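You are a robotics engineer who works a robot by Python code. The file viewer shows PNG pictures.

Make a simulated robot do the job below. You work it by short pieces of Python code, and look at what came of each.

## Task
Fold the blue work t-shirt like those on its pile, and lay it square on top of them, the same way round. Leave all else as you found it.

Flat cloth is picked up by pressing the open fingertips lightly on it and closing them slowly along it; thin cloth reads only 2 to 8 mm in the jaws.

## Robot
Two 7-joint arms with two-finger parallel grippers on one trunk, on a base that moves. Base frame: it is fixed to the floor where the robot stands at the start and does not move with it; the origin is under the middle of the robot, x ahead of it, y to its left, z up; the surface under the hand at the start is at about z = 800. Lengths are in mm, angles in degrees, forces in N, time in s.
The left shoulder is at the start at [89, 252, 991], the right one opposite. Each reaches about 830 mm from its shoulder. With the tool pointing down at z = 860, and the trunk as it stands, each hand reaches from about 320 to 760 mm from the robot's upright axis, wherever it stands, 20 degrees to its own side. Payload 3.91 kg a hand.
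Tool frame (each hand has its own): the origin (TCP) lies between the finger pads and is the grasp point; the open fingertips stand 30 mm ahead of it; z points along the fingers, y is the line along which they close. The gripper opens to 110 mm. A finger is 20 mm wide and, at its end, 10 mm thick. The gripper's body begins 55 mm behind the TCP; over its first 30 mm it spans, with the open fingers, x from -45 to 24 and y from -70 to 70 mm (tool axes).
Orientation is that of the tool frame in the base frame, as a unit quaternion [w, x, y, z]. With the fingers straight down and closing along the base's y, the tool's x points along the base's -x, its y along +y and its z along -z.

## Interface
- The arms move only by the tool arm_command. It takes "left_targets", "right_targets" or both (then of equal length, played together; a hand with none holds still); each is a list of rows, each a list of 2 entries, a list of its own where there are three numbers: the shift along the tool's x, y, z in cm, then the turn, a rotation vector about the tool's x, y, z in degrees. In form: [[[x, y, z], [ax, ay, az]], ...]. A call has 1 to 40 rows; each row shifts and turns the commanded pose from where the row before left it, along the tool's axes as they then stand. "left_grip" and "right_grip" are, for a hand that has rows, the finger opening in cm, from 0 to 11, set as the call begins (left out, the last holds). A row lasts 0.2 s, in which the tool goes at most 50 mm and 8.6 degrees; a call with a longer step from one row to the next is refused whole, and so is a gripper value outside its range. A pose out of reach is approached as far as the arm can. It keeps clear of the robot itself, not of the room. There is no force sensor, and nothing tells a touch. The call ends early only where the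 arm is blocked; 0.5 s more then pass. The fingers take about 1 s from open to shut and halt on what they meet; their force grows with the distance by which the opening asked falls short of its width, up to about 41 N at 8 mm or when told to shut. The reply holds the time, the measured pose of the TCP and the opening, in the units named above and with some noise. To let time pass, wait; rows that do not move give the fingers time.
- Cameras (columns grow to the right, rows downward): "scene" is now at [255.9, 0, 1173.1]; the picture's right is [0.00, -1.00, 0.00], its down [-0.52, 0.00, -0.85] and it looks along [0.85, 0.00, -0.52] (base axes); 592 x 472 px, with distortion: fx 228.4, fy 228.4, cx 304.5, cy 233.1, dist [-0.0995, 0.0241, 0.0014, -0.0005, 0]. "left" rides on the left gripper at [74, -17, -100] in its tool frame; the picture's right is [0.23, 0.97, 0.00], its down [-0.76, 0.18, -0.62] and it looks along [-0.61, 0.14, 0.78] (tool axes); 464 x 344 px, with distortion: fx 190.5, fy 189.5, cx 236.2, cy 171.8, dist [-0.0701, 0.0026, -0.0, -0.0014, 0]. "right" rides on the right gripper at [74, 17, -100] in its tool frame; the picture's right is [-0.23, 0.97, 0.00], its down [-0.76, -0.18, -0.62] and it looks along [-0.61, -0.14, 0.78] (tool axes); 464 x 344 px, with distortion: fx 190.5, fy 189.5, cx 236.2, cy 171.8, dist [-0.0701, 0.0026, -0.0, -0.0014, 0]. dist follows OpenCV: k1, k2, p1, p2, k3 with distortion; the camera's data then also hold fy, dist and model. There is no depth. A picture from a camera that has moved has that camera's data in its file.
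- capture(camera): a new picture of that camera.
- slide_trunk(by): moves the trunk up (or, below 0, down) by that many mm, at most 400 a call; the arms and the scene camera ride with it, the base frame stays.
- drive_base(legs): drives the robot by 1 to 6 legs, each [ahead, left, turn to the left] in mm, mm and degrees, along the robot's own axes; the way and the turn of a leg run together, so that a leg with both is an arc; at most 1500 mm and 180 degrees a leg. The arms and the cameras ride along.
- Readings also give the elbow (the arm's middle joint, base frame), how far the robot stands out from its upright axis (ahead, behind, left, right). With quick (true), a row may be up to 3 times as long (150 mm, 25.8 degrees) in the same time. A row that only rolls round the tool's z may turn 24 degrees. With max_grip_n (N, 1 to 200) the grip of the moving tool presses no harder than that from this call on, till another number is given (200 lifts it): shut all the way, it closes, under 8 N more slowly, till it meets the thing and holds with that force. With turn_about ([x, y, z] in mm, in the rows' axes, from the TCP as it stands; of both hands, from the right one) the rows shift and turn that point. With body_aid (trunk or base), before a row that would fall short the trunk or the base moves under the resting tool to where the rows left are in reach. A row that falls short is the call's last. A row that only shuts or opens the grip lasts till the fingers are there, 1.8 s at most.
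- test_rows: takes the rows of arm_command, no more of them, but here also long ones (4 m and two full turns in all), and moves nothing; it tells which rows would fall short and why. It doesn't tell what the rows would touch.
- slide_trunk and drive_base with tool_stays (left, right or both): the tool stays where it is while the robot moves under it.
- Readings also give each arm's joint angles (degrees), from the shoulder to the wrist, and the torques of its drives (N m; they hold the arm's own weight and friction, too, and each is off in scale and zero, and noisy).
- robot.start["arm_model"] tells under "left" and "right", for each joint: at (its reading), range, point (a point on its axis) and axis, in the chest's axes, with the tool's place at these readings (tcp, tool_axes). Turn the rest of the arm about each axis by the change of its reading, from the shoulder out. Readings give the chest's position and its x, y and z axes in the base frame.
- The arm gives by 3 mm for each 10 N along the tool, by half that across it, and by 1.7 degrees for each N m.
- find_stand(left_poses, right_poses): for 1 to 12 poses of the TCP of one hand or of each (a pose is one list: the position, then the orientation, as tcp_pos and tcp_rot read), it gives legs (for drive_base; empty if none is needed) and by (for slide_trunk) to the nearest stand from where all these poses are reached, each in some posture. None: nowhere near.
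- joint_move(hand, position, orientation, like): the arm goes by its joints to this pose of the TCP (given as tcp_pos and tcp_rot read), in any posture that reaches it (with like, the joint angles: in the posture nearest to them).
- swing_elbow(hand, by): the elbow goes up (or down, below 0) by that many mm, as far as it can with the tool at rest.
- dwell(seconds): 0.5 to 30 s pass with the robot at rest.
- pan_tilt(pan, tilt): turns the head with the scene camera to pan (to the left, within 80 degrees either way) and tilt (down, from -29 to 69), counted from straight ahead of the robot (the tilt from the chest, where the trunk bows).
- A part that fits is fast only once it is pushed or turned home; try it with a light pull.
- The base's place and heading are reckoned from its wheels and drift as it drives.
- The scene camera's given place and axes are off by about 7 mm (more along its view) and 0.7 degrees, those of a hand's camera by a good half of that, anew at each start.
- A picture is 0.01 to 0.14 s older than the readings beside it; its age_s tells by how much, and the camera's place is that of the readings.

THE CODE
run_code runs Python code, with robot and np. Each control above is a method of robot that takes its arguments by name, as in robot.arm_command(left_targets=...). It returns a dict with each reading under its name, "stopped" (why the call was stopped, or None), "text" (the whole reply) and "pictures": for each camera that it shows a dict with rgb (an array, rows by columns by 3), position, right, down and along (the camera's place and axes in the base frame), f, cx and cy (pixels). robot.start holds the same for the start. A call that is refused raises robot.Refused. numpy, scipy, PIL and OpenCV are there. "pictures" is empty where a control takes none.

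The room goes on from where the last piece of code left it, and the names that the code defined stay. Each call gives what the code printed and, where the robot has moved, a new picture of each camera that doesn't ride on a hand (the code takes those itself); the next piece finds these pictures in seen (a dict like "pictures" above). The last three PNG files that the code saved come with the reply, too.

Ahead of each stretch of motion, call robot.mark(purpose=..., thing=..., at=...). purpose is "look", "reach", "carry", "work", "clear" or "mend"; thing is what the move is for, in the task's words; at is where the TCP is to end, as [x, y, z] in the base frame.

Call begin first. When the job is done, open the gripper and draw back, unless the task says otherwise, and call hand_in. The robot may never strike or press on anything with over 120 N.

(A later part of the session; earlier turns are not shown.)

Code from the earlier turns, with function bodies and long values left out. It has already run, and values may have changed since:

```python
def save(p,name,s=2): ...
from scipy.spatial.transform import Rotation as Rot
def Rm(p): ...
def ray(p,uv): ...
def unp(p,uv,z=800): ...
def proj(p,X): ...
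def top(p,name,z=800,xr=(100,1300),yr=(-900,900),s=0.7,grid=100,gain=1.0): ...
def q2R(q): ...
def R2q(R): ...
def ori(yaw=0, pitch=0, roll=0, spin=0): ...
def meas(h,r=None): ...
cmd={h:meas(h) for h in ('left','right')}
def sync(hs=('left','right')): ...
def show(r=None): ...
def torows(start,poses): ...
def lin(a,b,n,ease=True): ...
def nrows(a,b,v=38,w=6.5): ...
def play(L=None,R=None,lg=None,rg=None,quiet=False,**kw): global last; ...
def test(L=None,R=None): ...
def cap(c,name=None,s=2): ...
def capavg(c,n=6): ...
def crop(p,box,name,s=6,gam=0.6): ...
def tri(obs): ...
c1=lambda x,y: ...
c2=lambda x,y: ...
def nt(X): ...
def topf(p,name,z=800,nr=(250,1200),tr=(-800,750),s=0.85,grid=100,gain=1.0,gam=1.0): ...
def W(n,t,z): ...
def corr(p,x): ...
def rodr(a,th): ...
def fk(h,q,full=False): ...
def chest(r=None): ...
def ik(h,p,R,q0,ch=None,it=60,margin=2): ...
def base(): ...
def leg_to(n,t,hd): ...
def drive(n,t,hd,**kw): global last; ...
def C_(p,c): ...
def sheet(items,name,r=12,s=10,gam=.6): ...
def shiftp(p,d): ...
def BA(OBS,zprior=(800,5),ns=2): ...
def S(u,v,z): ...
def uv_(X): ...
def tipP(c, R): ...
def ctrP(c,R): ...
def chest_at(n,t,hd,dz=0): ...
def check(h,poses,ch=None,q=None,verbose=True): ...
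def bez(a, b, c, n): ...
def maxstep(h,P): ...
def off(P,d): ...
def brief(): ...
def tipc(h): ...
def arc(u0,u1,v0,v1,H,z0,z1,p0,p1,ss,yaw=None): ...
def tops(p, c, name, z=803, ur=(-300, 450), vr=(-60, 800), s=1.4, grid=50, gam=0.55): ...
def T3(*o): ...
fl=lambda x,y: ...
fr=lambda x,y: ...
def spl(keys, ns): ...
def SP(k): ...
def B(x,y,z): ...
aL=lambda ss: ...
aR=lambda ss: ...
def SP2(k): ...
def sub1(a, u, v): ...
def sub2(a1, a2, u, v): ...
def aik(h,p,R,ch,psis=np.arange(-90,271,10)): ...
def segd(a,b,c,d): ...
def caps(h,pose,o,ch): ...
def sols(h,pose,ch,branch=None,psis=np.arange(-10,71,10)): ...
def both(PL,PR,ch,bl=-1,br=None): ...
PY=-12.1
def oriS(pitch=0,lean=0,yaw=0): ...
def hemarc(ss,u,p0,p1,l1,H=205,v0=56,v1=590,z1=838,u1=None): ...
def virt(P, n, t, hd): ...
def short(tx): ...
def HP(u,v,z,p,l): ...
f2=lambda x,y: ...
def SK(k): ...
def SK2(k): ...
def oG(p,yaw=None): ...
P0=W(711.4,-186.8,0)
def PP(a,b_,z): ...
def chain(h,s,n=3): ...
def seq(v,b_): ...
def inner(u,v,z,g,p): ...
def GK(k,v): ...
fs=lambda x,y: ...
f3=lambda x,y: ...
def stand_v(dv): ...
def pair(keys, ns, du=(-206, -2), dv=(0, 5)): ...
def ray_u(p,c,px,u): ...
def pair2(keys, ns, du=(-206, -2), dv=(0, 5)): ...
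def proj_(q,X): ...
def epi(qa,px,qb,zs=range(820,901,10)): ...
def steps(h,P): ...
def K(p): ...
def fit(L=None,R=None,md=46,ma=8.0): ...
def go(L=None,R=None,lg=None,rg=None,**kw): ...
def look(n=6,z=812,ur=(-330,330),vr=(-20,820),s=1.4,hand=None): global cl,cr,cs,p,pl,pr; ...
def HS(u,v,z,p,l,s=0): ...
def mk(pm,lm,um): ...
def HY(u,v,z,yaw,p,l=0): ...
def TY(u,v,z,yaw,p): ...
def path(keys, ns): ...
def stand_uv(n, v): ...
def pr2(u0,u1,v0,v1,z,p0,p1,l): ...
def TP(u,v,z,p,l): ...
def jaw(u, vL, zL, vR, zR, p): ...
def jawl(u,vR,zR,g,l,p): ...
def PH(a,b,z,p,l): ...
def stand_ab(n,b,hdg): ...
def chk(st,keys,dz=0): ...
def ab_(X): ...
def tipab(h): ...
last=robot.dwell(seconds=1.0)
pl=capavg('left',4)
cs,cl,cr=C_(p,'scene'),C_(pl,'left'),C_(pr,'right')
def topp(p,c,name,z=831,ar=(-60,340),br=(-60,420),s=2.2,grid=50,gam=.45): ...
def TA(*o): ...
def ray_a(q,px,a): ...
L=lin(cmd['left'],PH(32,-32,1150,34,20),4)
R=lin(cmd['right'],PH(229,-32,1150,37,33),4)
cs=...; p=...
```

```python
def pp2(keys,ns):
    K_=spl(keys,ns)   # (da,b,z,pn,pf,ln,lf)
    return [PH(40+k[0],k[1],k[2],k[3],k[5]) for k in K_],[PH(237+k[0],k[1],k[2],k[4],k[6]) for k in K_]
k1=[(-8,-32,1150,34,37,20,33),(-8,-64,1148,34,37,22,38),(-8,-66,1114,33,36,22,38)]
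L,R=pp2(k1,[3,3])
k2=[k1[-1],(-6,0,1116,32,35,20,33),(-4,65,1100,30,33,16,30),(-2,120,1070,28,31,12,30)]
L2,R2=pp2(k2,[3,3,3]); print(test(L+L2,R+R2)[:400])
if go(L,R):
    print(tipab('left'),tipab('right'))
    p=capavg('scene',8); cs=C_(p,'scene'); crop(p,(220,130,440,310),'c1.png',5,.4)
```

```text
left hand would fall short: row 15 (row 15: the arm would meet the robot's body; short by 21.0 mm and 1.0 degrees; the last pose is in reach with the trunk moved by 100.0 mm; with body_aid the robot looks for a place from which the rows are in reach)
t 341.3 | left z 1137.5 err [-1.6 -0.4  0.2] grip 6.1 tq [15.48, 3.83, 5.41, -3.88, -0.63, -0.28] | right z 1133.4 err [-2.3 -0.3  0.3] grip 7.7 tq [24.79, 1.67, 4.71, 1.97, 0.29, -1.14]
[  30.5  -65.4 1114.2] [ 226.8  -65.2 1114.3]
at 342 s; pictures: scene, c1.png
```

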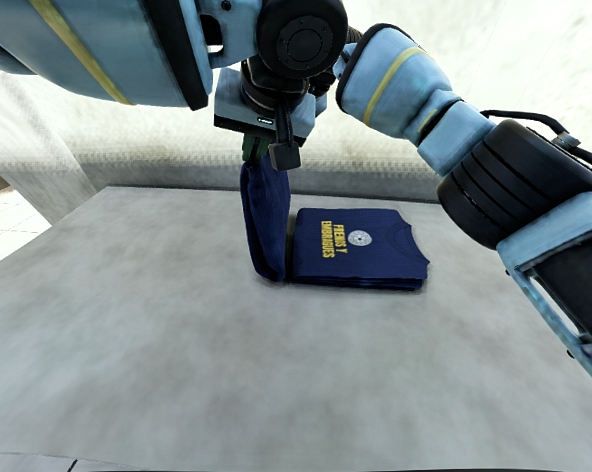

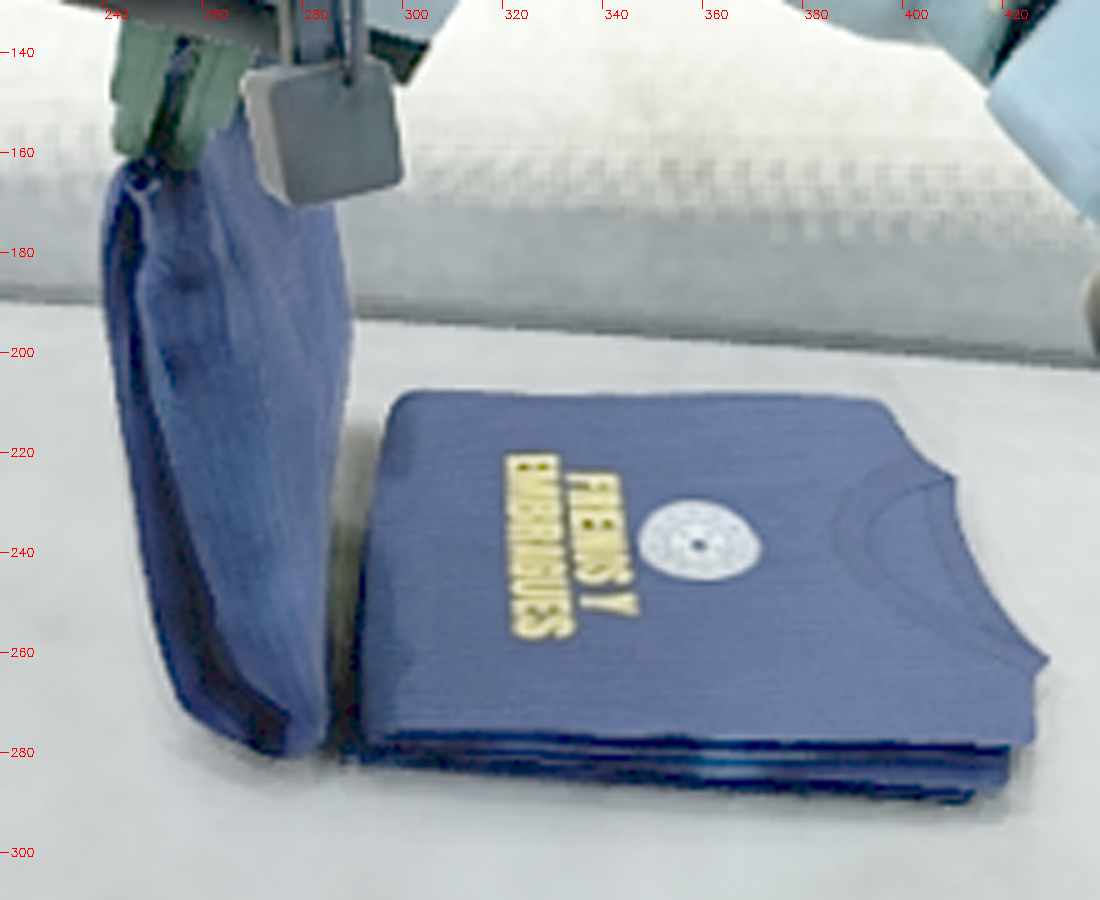

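```python
p=capavg('scene',3);pl=capavg('left',3);pr=capavg('right',3)
crop(p,(0,0,592,472),'a.png',2,1.0)
crop(pl,(0,0,464,344),'b.png',2,1.0)
crop(pr,(0,0,464,344),'c.png',2,1.0)
print(k1)
print(tipab('left'),tipab('right'))
```

```text
[(-8, -32, 1150, 34, 37, 20, 33), (-8, -64, 1148, 34, 37, 22, 38), (-8, -66, 1114, 33, 36, 22, 38)]
[  30.5  -65.4 1114.2] [ 226.8  -65.2 1114.3]
at 342 s; pictures: a.png, b.png, c.png
```

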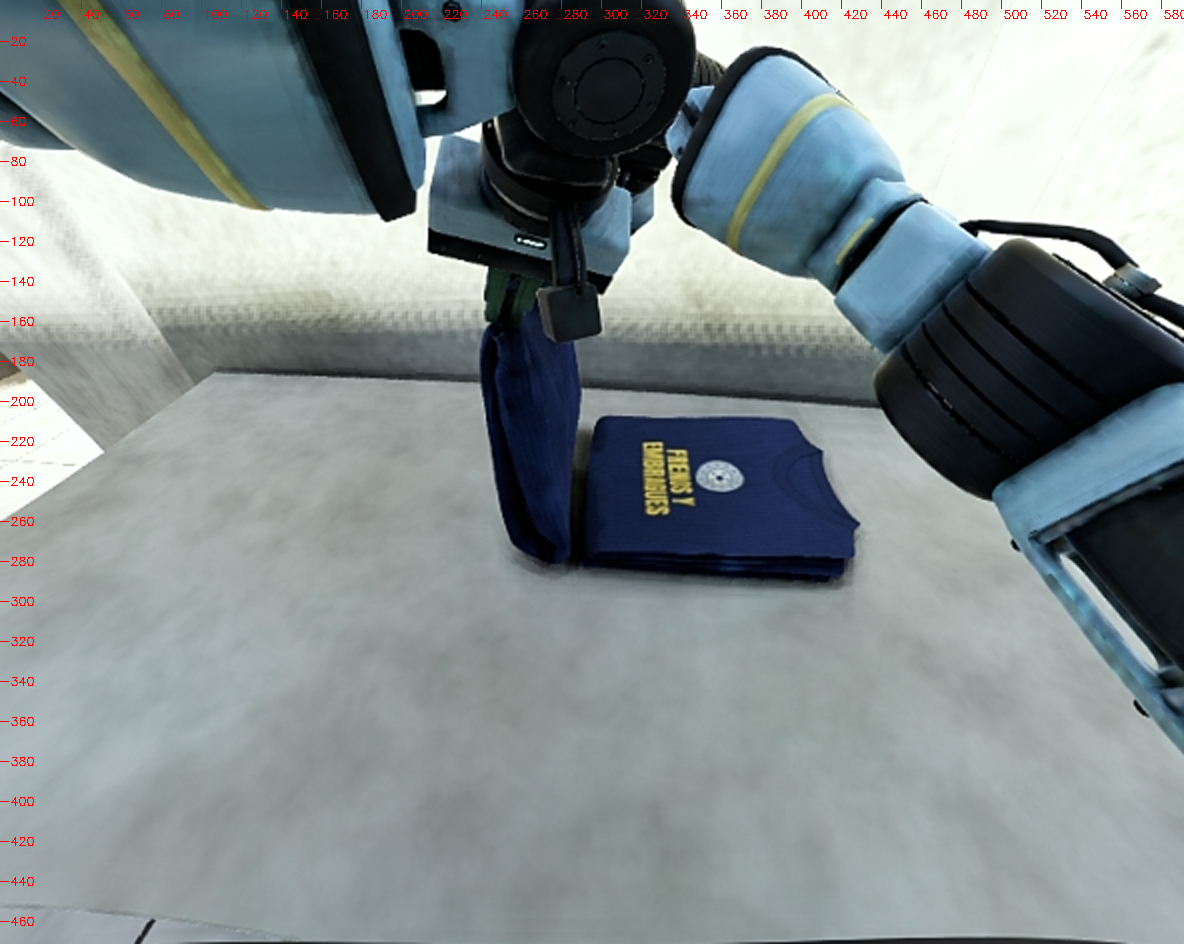

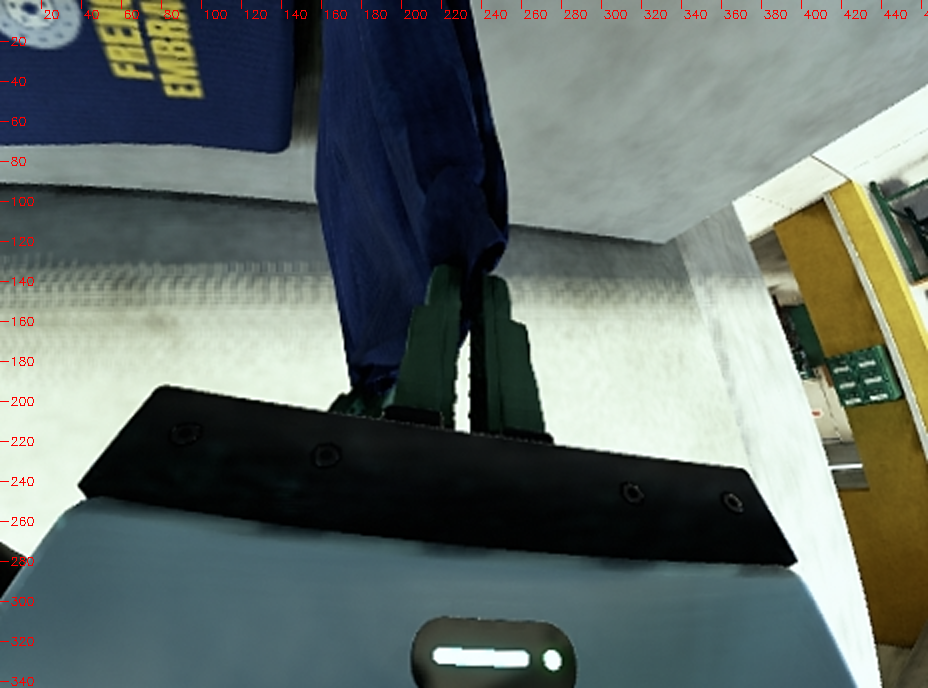

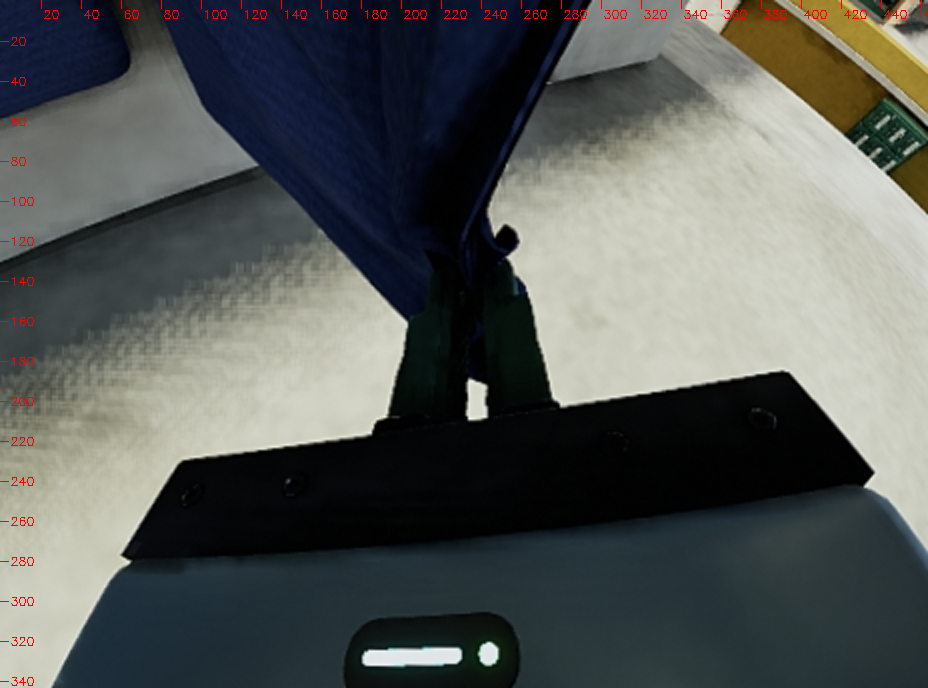

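```python
k2=[k1[-1],(-6,0,1116,32,35,20,33),(-4,55,1106,30,33,16,30),(-2,100,1088,29,32,12,30)]
L2,R2=pp2(k2,[3,3,3])
robot.mark(purpose='carry',thing='folded blue work t-shirt onto its pile',at=[float(x) for x in L2[-1][0]])
ok=go(L2,R2)
p=capavg('scene',3);pl=capavg('left',3);pr=capavg('right',3)
crop(p,(200,120,460,320),'a.png',4,0.6)
crop(pl,(0,0,464,344),'b.png',2,0.6)
crop(pr,(0,0,464,344),'c.png',2,0.6)
print(tipab('left'),tipab('right'))
```

```text
t 344.4 | left z 1115.5 err [-1.8 -0.8  1.8] grip 6.1 tq [16.02, 6.84, 5.08, -3.66, -0.57, -0.08] | right z 1111.8 err [-0.4  0.2  1.8] grip 7.7 tq [24.93, 0.15, 6.94, 1.04, 0.17, -0.94]
[  36.4  101.  1089.9] [ 234.6   99.8 1089.8]
at 345 s; pictures: scene, a.png, b.png, c.png
```

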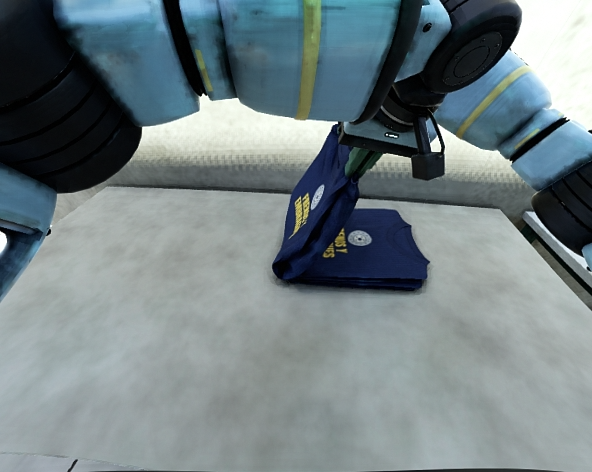

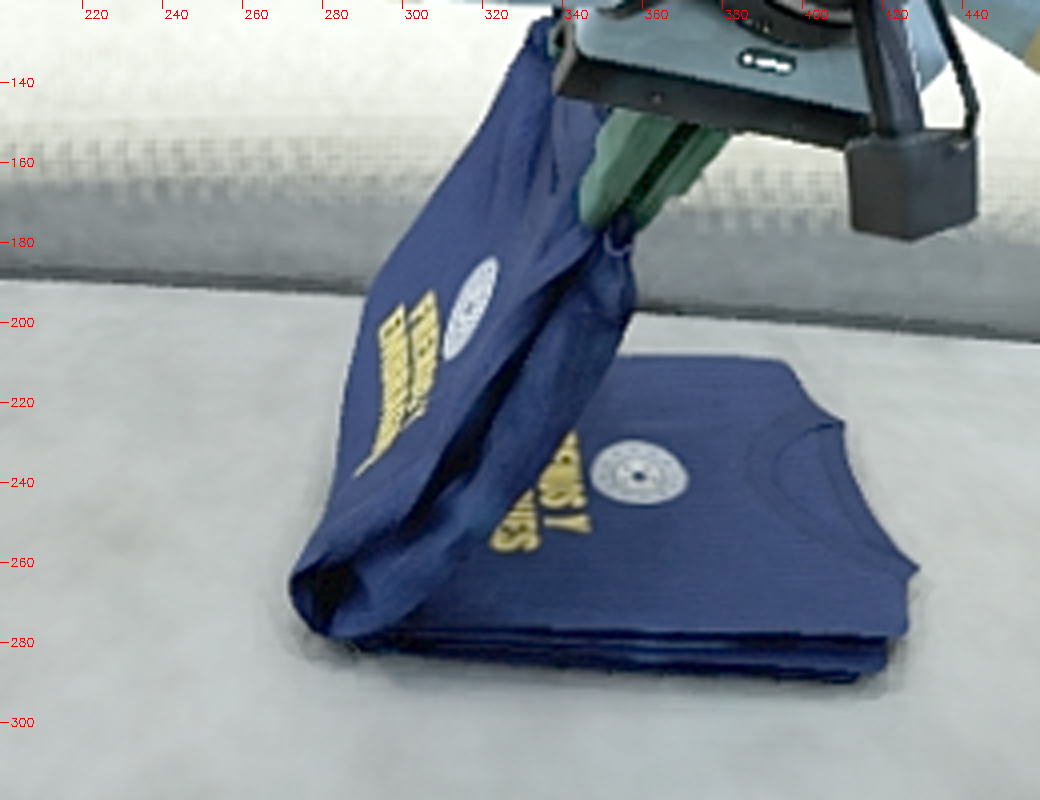

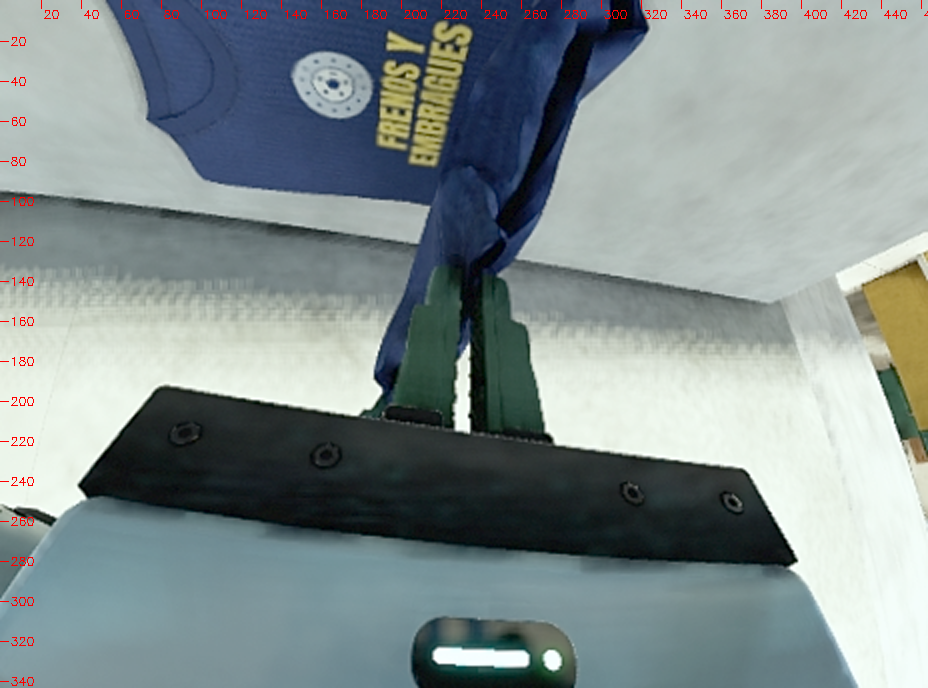

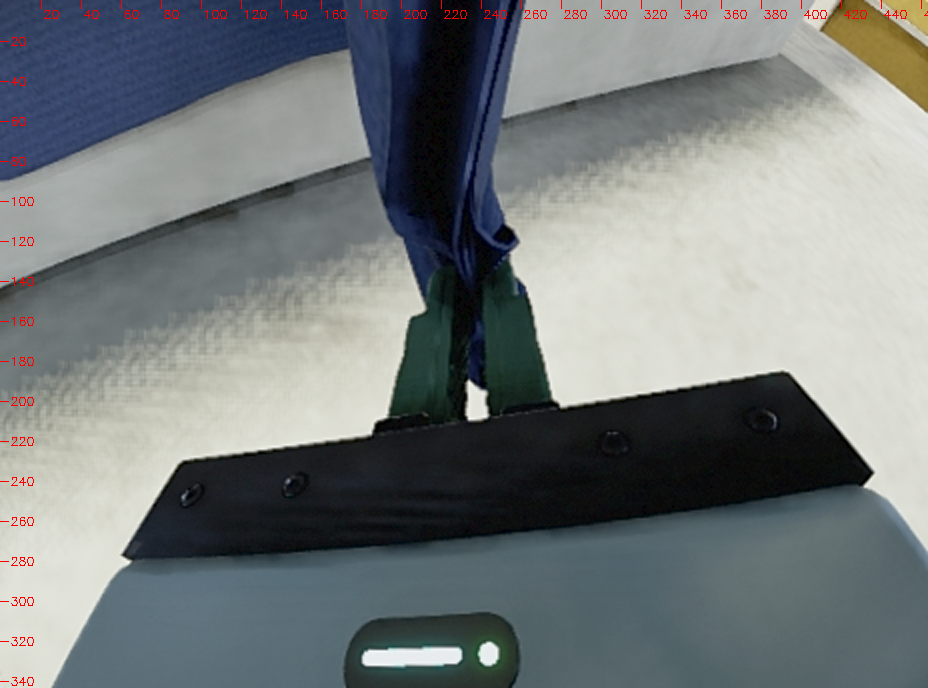

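```python
ks=[(100,1088,29,32,12,30),(165,1030,28,31,18,33),(230,945,25,28,20,34),(290,865,22,24,20,38)]
for b in (120,180,210,235,255):
    st=stand_ab(195,b,-9.5)
    print(b,st,chk(st,ks))
print(last['text'][:1500])
```

```text
120 (195, -349.66068333716635, -9.5) [(14.8, 30), (12.2, 29), (-99.0, 'L'), (-99.0, 'L')]
180 (195, -409.86312084712364, -9.5) [(5.3, 11), (18.2, 36), (9.8, 22), (-99.0, 'L')]
210 (195, -439.9643396021023, -9.5) [(-99.0, 'R'), (17.2, 34), (12.6, 25), (2.4, 5)]
235 (195, -465.0486885645845, -9.5) [(-99.0, 'R'), (15.0, 30), (12.6, 25), (4.4, 9)]
255 (195, -485.1161677345703, -9.5) [(-99.0, 'R'), (9.9, 20), (11.9, 24), (4.7, 9)]
clock: 344.4
left_tcp_pos: [626.2, -494.1, 1115.5]
left_tcp_rot: [0.259, 0.072, 0.96, 0.076]
left_grip_width: 6.1
left_joint angles: [148.8, -8.5, -94.7, 68.6, 88.4, -96.3, 75.1]
left_joint torques: [16.02, 6.84, 5.08, -3.66, -0.57, -0.08, 0.05]
left_elbow: [483.7, -210.5, 1250.2]
right_tcp_pos: [818.9, -543.1, 1111.8]
right_tcp_rot: [0.292, 0.026, 0.93, 0.221]
right_grip_width: 7.7
right_joint angles: [126.9, 17.1, -70.1, 50.8, -90.2, 68.9, -153.5]
right_joint torques: [24.93, 0.15, 6.94, 1.04, 0.17, -0.94, 0.17]
right_elbow: [435.9, -704.1, 1143.6]
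left joints allow a turn about the tool's z of: [240.0, -100.0]
right joints allow a turn about the tool's z of: [320.0, -10.0]
trunk travel left (down, up): [-360.0, 154.0]
robot x, y, heading: [100.4, -321.3, -9.7]
stands out: [769.0, 304.0, 314.0, 401.0]
chest position: [155.7, -329.8, 1105.8]
chest axes: [[0.8528, -0.147, -0.5011], [0.1699, 0.9855, 0.0], [0.4938, -0.0851, 0.8654]]
head pan, tilt: [0.0, 41.9]
at 345 s; pictures: none, as the robot has not moved
```

```python
now=(189,-278.5,-9.7)
for k in [(100,1088,29,32,12,40),(115,1077,29,32,8,40),(125,1068,29,32,4,40),(115,1077,29,32,8,45),(135,1060,29,32,0,40)]:
    print(k,chk(now,[k]),[chk(stand_ab(195,b,-9.5),[k]) for b in (215,235,250)])
```

```text
(100, 1088, 29, 32, 12, 40) [(14.8, 39)] [[(-99.0, 'R')], [(-99.0, 'R')], [(-99.0, 'R')]]
(115, 1077, 29, 32, 8, 40) [(15.1, 44)] [[(-99.0, 'R')], [(-99.0, 'R')], [(-99.0, 'R')]]
(125, 1068, 29, 32, 4, 40) [(16.3, 50)] [[(17.0, 49)], [(-99.0, 'R')], [(-99.0, 'R')]]
(115, 1077, 29, 32, 8, 45) [(15.1, 53)] [[(-99.0, 'R')], [(-99.0, 'R')], [(-99.0, 'R')]]
(135, 1060, 29, 32, 0, 40) [(17.4, 58)] [[(21.3, 62)], [(-99.0, 'R')], [(-99.0, 'R')]]
at 345 s; pictures: none, as the robot has not moved
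```

```python
for k in [(145,1050,28,31,-2,36),(150,1045,28,31,-4,36),(160,1035,28,31,-6,36),(150,1045,28,31,0,36),(150,1045,28,31,4,36)]:
    print(k,chk(now,[k]),[chk(stand_ab(195,b,-9.5),[k]) for b in (215,235,250)])
for k in [(290,865,22,24,20,38),(330,862,22,24,15,30),(350,862,22,24,10,25),(350,900,22,24,10,25),(298,860,22,24,30,45)]:
    print(k,[chk(stand_ab(195,b,-9.5),[k]) for b in (215,235,250,280)])
```

```text
(145, 1050, 28, 31, -2, 36) [(17.0, 50)] [[(22.0, 57)], [(11.7, 45)], [(-99.0, 'R')]]
(150, 1045, 28, 31, -4, 36) [(17.6, 53)] [[(23.6, 61)], [(17.1, 55)], [(-99.0, 'R')]]
(160, 1035, 28, 31, -6, 36) [(17.3, 59)] [[(26.4, 66)], [(21.2, 63)], [(15.3, 57)]]
(150, 1045, 28, 31, 0, 36) [(14.7, 50)] [[(23.6, 56)], [(17.1, 49)], [(-99.0, 'R')]]
(150, 1045, 28, 31, 4, 36) [(11.8, 40)] [[(23.6, 50)], [(17.1, 43)], [(-99.0, 'R')]]
(290, 865, 22, 24, 20, 38) [[(3.5, 7)], [(4.4, 9)], [(4.7, 9)], [(3.3, 7)]]
(330, 862, 22, 24, 15, 30) [[(-99.0, 'L')], [(2.9, 6)], [(3.7, 7)], [(4.3, 9)]]
(350, 862, 22, 24, 10, 25) [[(-99.0, 'L')], [(3.1, 8)], [(5.6, 11)], [(6.6, 13)]]
(350, 900, 22, 24, 10, 25) [[(-99.0, 'L')], [(3.3, 12)], [(6.5, 14)], [(8.1, 16)]]
(298, 860, 22, 24, 30, 45) [[(-99.0, 'L')], [(-99.0, 'L')], [(-13.6, -27)], [(-17.4, -35)]]
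at 345 s; pictures: none, as the robot has not moved
```

```python
k3=[k2[-1],(-1,130,1067,28.5,31.5,5,33),(0,160,1038,28,31,-2,36)]
L3,R3=pp2(k3,[2,2])
robot.mark(purpose='carry',thing='folded blue work t-shirt onto its pile',at=[float(x) for x in L3[-1][0]])
ok=go(L3,R3)
if ok:
    p0=capavg('scene',3)
    crop(p0,(200,120,460,320),'a.png',4,0.6)
    drive(*stand_ab(195,242,-9.5),tool_stays='both'); print(last['stopped']); sync()
    p=capavg('scene',3);pl=capavg('left',3);pr=capavg('right',3)
    crop(p,(140,120,400,320),'b.png',4,0.6)
    crop(pl,(0,0,464,344),'c.png',2,0.6)
    print(tipab('left'),tipab('right'))
```

```text
t 346.1 | left z 1063.1 err [ 0.1  0.4 -1.4] grip 6.1 tq [16.89, 4.81, 5.34, -3.26, -0.42, 0.13] | right z 1058.6 err [-1.3  0.5 -0.2] grip 7.7 tq [24.13, 0.41, 7.23, 1.58, 0.41, -0.83]
leg [-18.3, -192.7, 0.2] took 5.699999999999989 base nt [[ 201.2 -470.5    0. ]] -9.6
t 351.8 stopped None base [56.6, -508.6, -9.6] chest [104.7, -519.2, 1105.6] out [787.0, 304.0, 415.0, 311.0] trunk [-359.0, 155.0]
  left [ 619.9 -549.9 1063.9] err [ 0.8 -4.6 -0.6] rot err 0.2 grip 6.1 q [141.3, 22.9, -93.4, 97.7, 83.8, -82.0, 73.2] elb [475.3, -226.3, 1210.6] tq [17.57, 0.95, 6.32, -2.69, -0.38, 0.12, 0.04]
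  right [ 807.1 -609.7 1060.5] err [-2.2 -4.5  1.7] rot err 0.1 grip 7.7 q [124.6, -4.8, -68.3, 24.5, -88.0, 60.7, -162.7] elb [412.8, -772.3, 1132.0] tq [25.32, 1.49, 4.15, 2.87, 0.28, -0.95, 0.21]
None
[  41.8  164.3 1037.5] [ 235.8  164.9 1039.7]
at 352 s; pictures: scene, a.png, b.png, c.png
```

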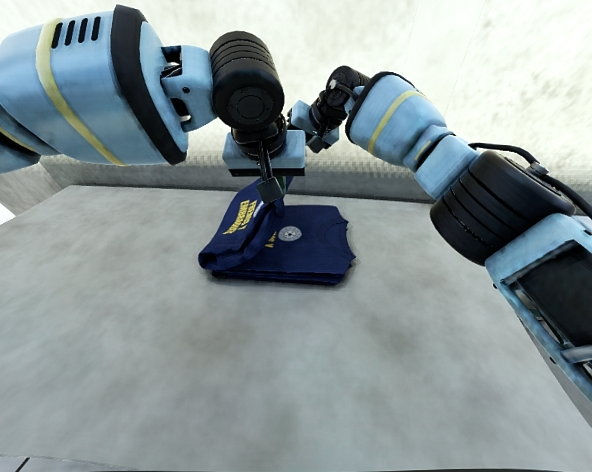

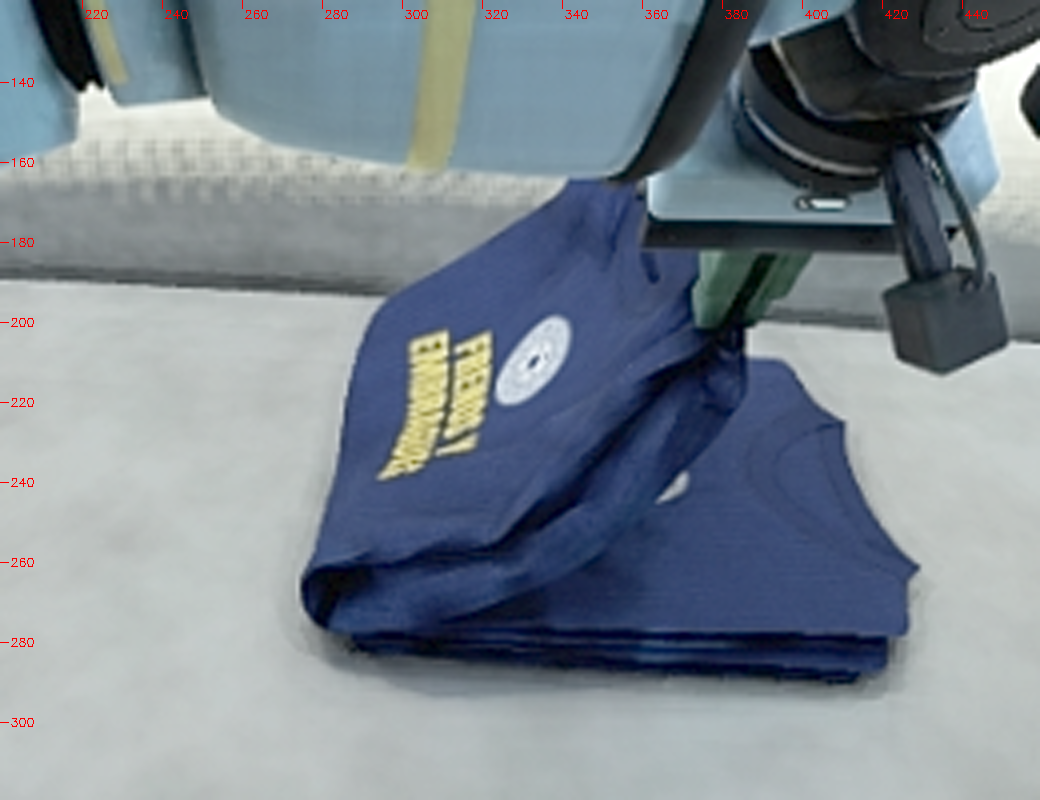

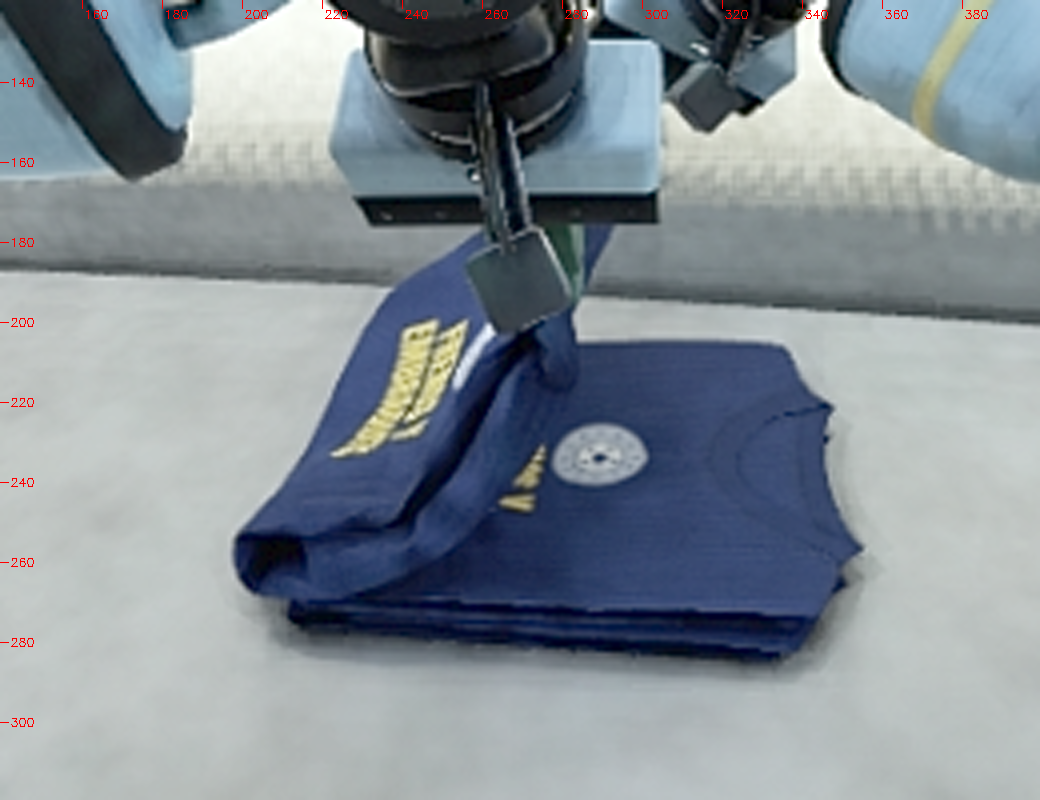

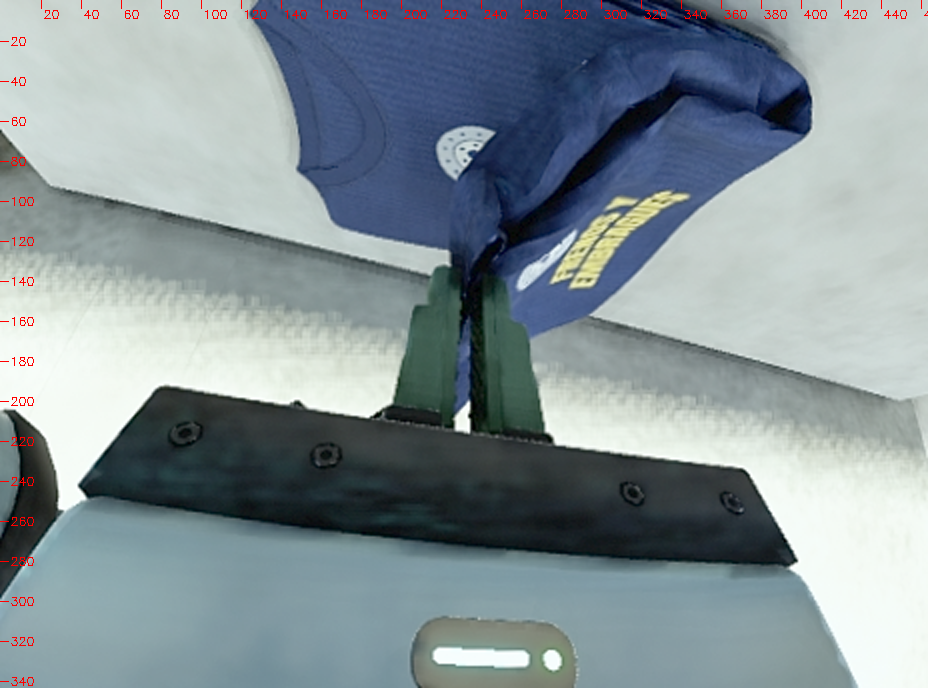

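```python
cs=C_(p,'scene');cl=C_(pl,'left');cr=C_(pr,'right')
print('far collar tip',TA((cs,(347.3,221)),(cl,(149.5,85))))
print('far shoulder',TA((cs,(335.5,205.5)),(cl,(167,112))))
print('logo',TA((cs,(289.3,233.5)),(cl,(233,76))))
for nm,px in dict(logo=(289.3,233.5),ncollar=(354.8,256.3),fcollar=(347.3,221),nsh=(341.5,273),fsh=(335.5,205.5),nedge=(230,269.5)).items():
    print(nm,ab_(unp(cs,px,838)) if True else 0)
print('packet near fold top',TA((cs,(199.5,253.5)),(cl,(405,65))))
print('packet near fold bottom',TA((cs,(204,268)),(cl,(392,28))))
topp(p,'scene','a.png',838)
crop(pr,(0,0,464,344),'c.png',2,0.6)
```

```text
far collar tip (array([218.6, 343.9, 828.6]), [0.1, 0.1])
far shoulder (array([268.5, 309.2, 849. ]), [0.7, 0.7])
logo (array([124.4, 178.9, 859.2]), [2.8, 2.8])
logo [[145.4 173.8 838. ]]
ncollar [[ 66.1 345.9 838. ]]
fcollar [[207.  341.5 838. ]]
nsh [[ 12.1 307.8 838. ]]
fsh [[285.5 311.5 838. ]]
nedge [[ 12.3  42.3 838. ]]
packet near fold top (array([ 21.7, -23.8, 880.9]), [0.1, 0.1])
packet near fold bottom (array([  7.2, -11.3, 840. ]), [9.2, 9.2])
at 352 s; pictures: a.png, c.png
```

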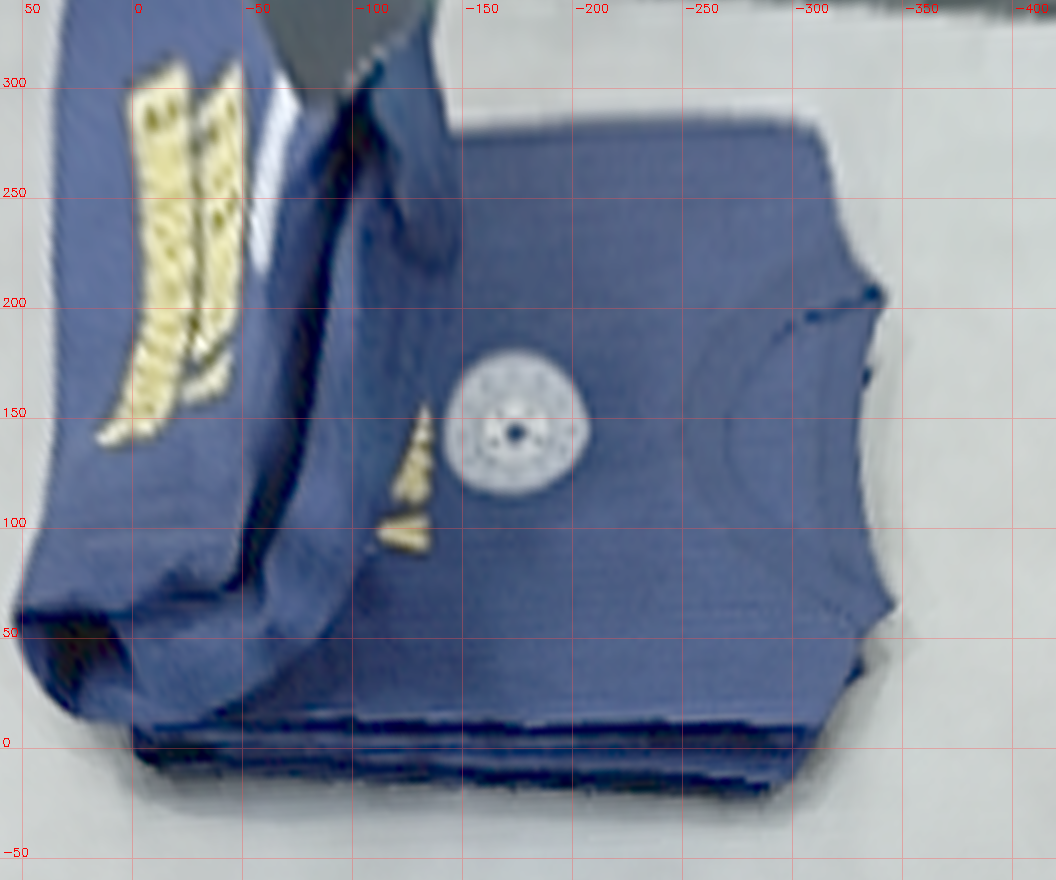

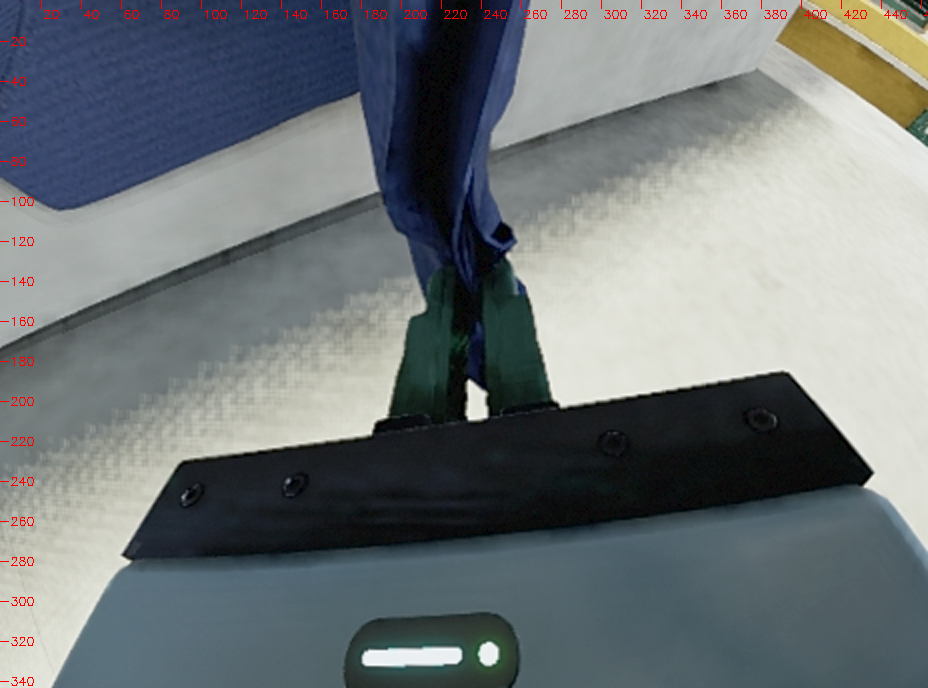

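```python
crop(p,(190,170,300,280),'a.png',9,0.7)
crop(pl,(220,20,420,180),'b.png',5,0.7)
print('S end',TA((cs,(225,232.7)),(cl,(340.5,97.5))))
print('E start',TA((cs,(244.5,200.5)),(cl,(288,142.5))))
print('F start',TA((cs,(252.5,201)),(cl,(280,139))))
```

```text
S end (array([ 98.1,  14.4, 878.3]), [0.3, 0.3])
E start (array([293.6,  14.2, 842.8]), [2.3, 2.3])
F start (array([209.1,  67.2, 899.8]), [1.7, 1.7])
at 352 s; pictures: a.png, b.png
```

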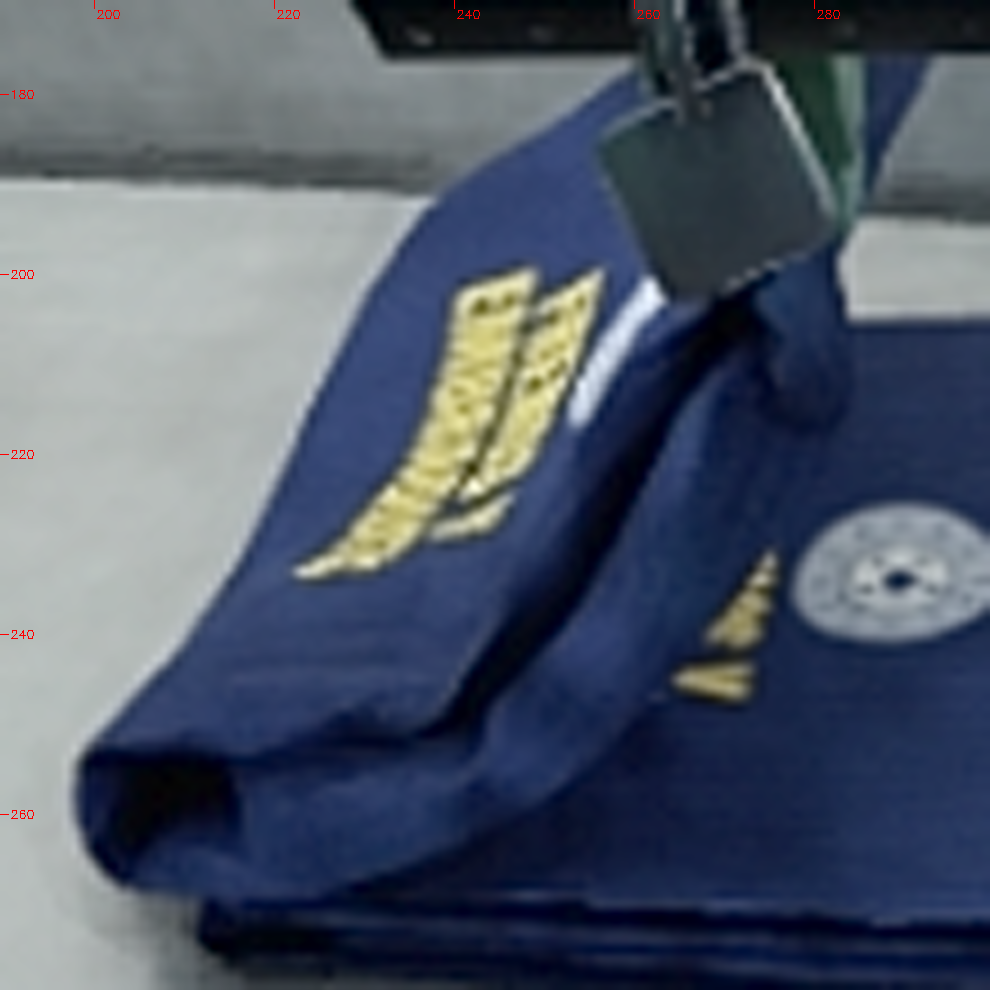

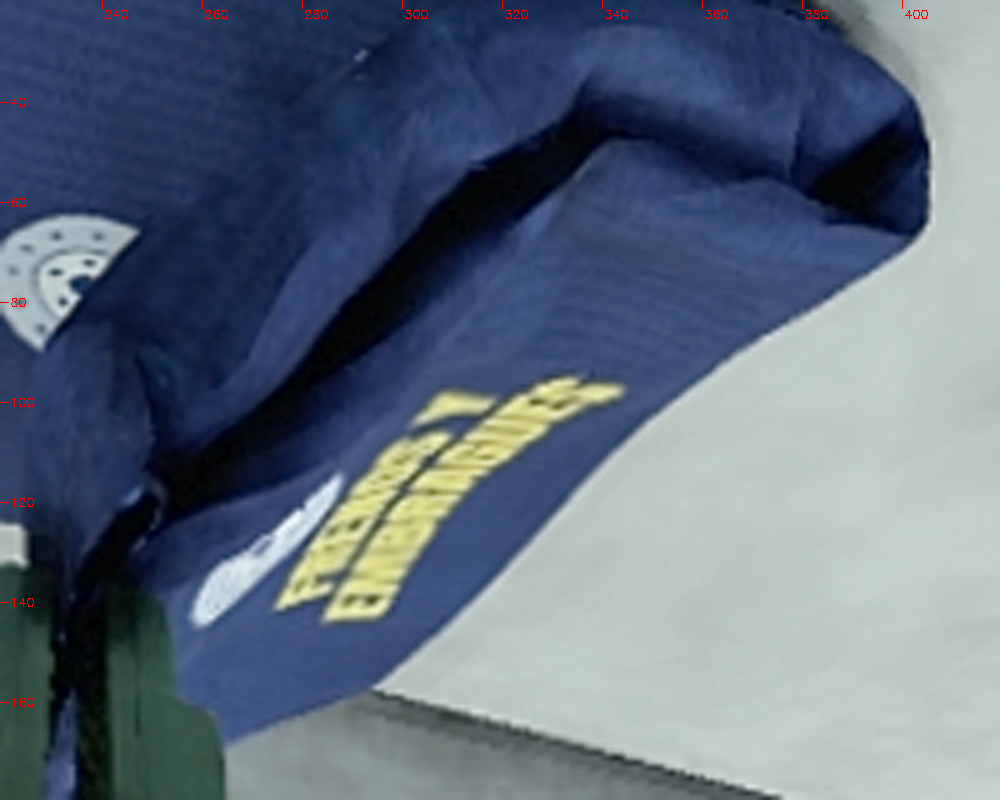

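```python
k4=[(0,164,1038,28,31,-2,36),(1,220,980,26,29,10,35),(2,258,925,24,27,17,36),(2,274,892,23,25,19,37)]
L4,R4=pp2(k4,[3,3,2])
robot.mark(purpose='carry',thing='folded blue work t-shirt onto its pile',at=[float(x) for x in L4[-1][0]])
ok=go(L4,R4)
p=capavg('scene',3);pl=capavg('left',3);pr=capavg('right',3)
crop(p,(160,140,420,320),'a.png',4,0.6)
crop(pl,(0,0,464,344),'b.png',2,0.6)
crop(pr,(0,0,464,344),'c.png',2,0.6)
print(tipab('left'),tipab('right'))
```

```text
t 354.3 | left z 914.8 err [ 2.2 -1.3 -3.3] grip 6.1 tq [18.57, 3.28, 5.29, -2.36, -0.5, -0.16] | right z 911.8 err [-0.3  1.2 -1.9] grip 7.9 tq [25.53, 0.63, 5.26, 3.07, 0.31, -0.69]
[ 44.3 274.9 888.6] [238.6 272.9 890.1]
at 354 s; pictures: scene, a.png, b.png, c.png
```

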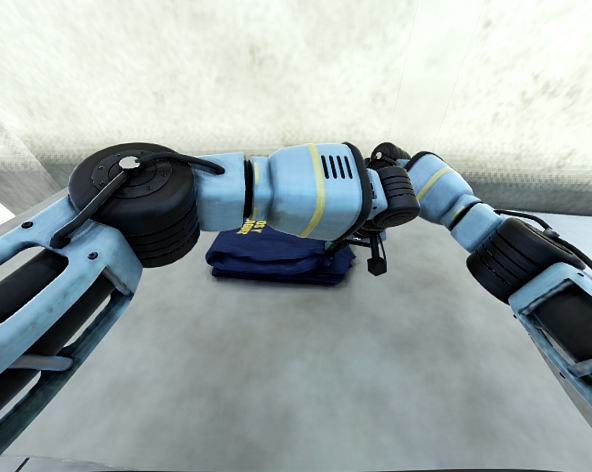

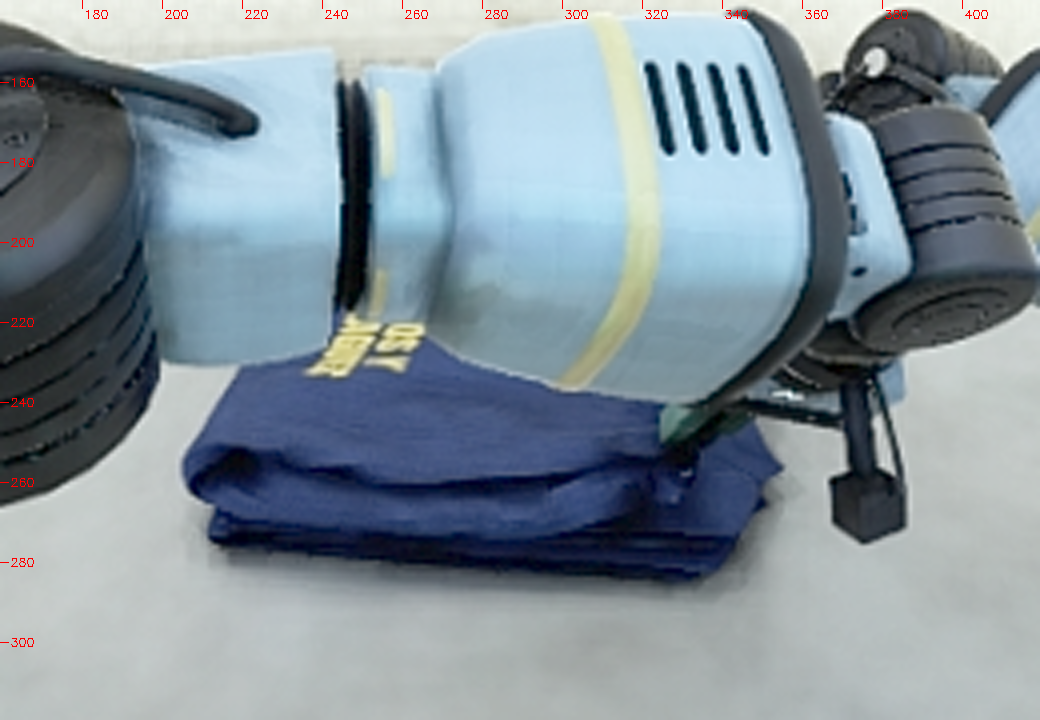

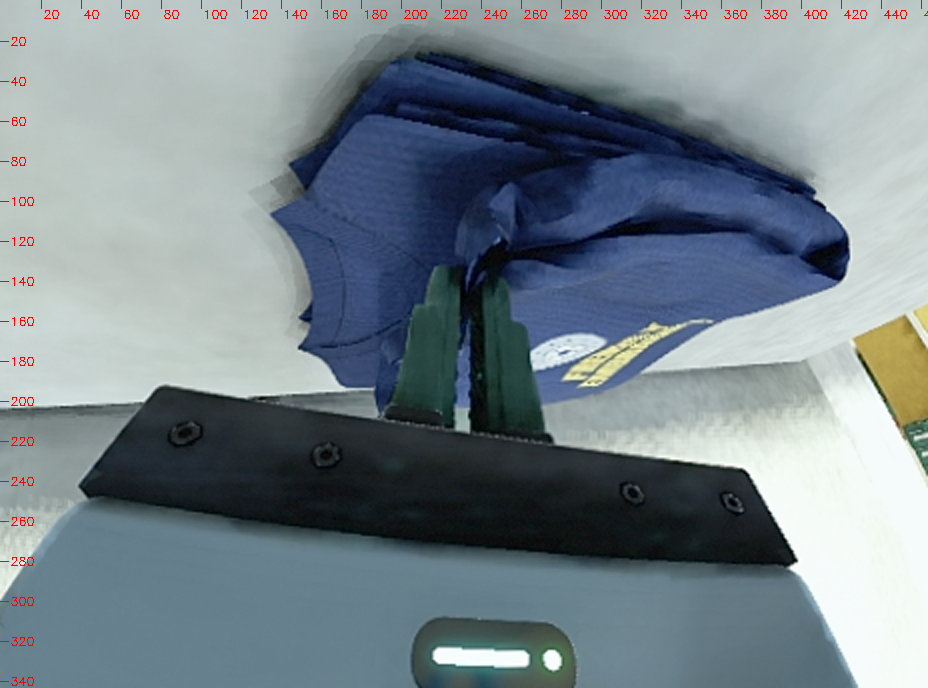

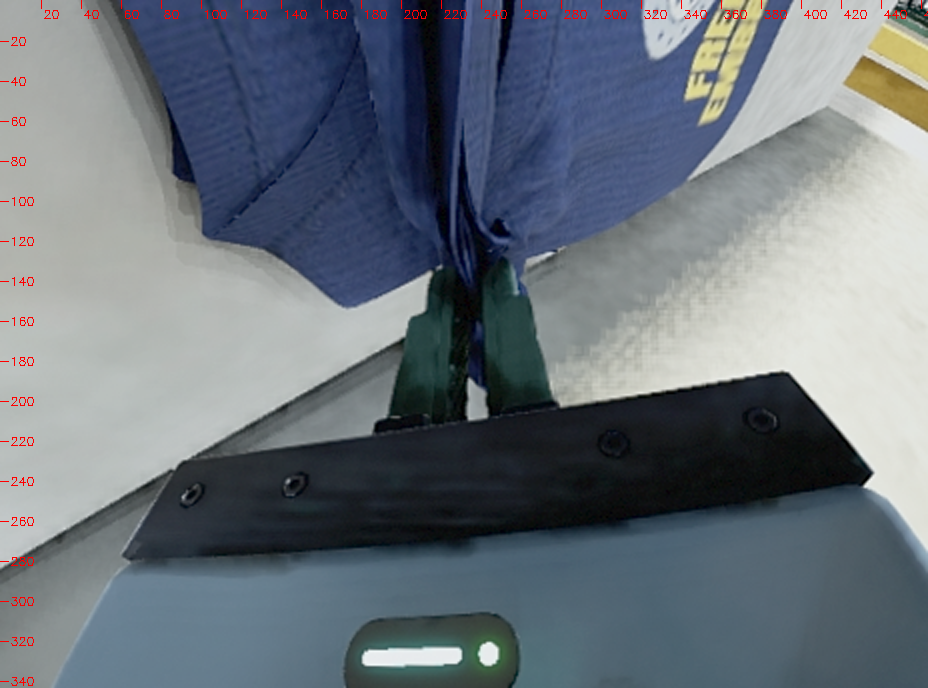

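```python
cs=C_(p,'scene');cl=C_(pl,'left');cr=C_(pr,'right')
print('fold near',TA((cs,(205.3,256)),(cl,(423.3,128))))
print('S bottom',TA((cs,(235.3,232.3)),(cl,(355,160))))
print('Y top',TA((cs,(259.5,232)),(cl,(327,161.5))))
print('E top',TA((cr,(350,60.5)),(cl,(290,192))))
print('F top',TA((cr,(342,47.5)),(cl,(280,188.5))))
print('pile far collar tip',TA((cr,(101.5,117.5)),(cl,(149,173))))
print('pile far shoulder',TA((cr,(172,153)),(cl,(169,192))))
print('pile near collar tip',TA((cs,(354.8,256.3)),(cl,(136,106.5))))
print('pile near shoulder',TA((cs,(341.5,273)),(cl,(184,57.5))))
crop(pl,(240,130,400,220),'a.png',6,0.7)
crop(pr,(280,0,420,110),'b.png',6,0.7)
crop(p,(195,210,365,295),'c.png',6,0.5)
```

```text
fold near (array([ 26.9, -17. , 864.1]), [1.7, 1.7])
S bottom (array([113.8,  34.4, 865.7]), [0.3, 0.3])
Y top (array([115.4,  99. , 866.9]), [0.7, 0.7])
E top (array([238.5,  85.1, 870.3]), [1.6, 1.6])
F top (array([214.6, 123.6, 869.5]), [2.1, 2.1])
pile far collar tip (array([230.5, 348.3, 816. ]), [1.1, 1.1])
pile far shoulder (array([288.3, 314.2, 830.5]), [3.8, 3.8])
pile near collar tip (array([ 98.1, 354.9, 802.1]), [0.4, 0.4])
pile near shoulder (array([ 25.5, 311.5, 818.3]), [1.6, 1.6])
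at 354 s; pictures: a.png, b.png, c.png
```

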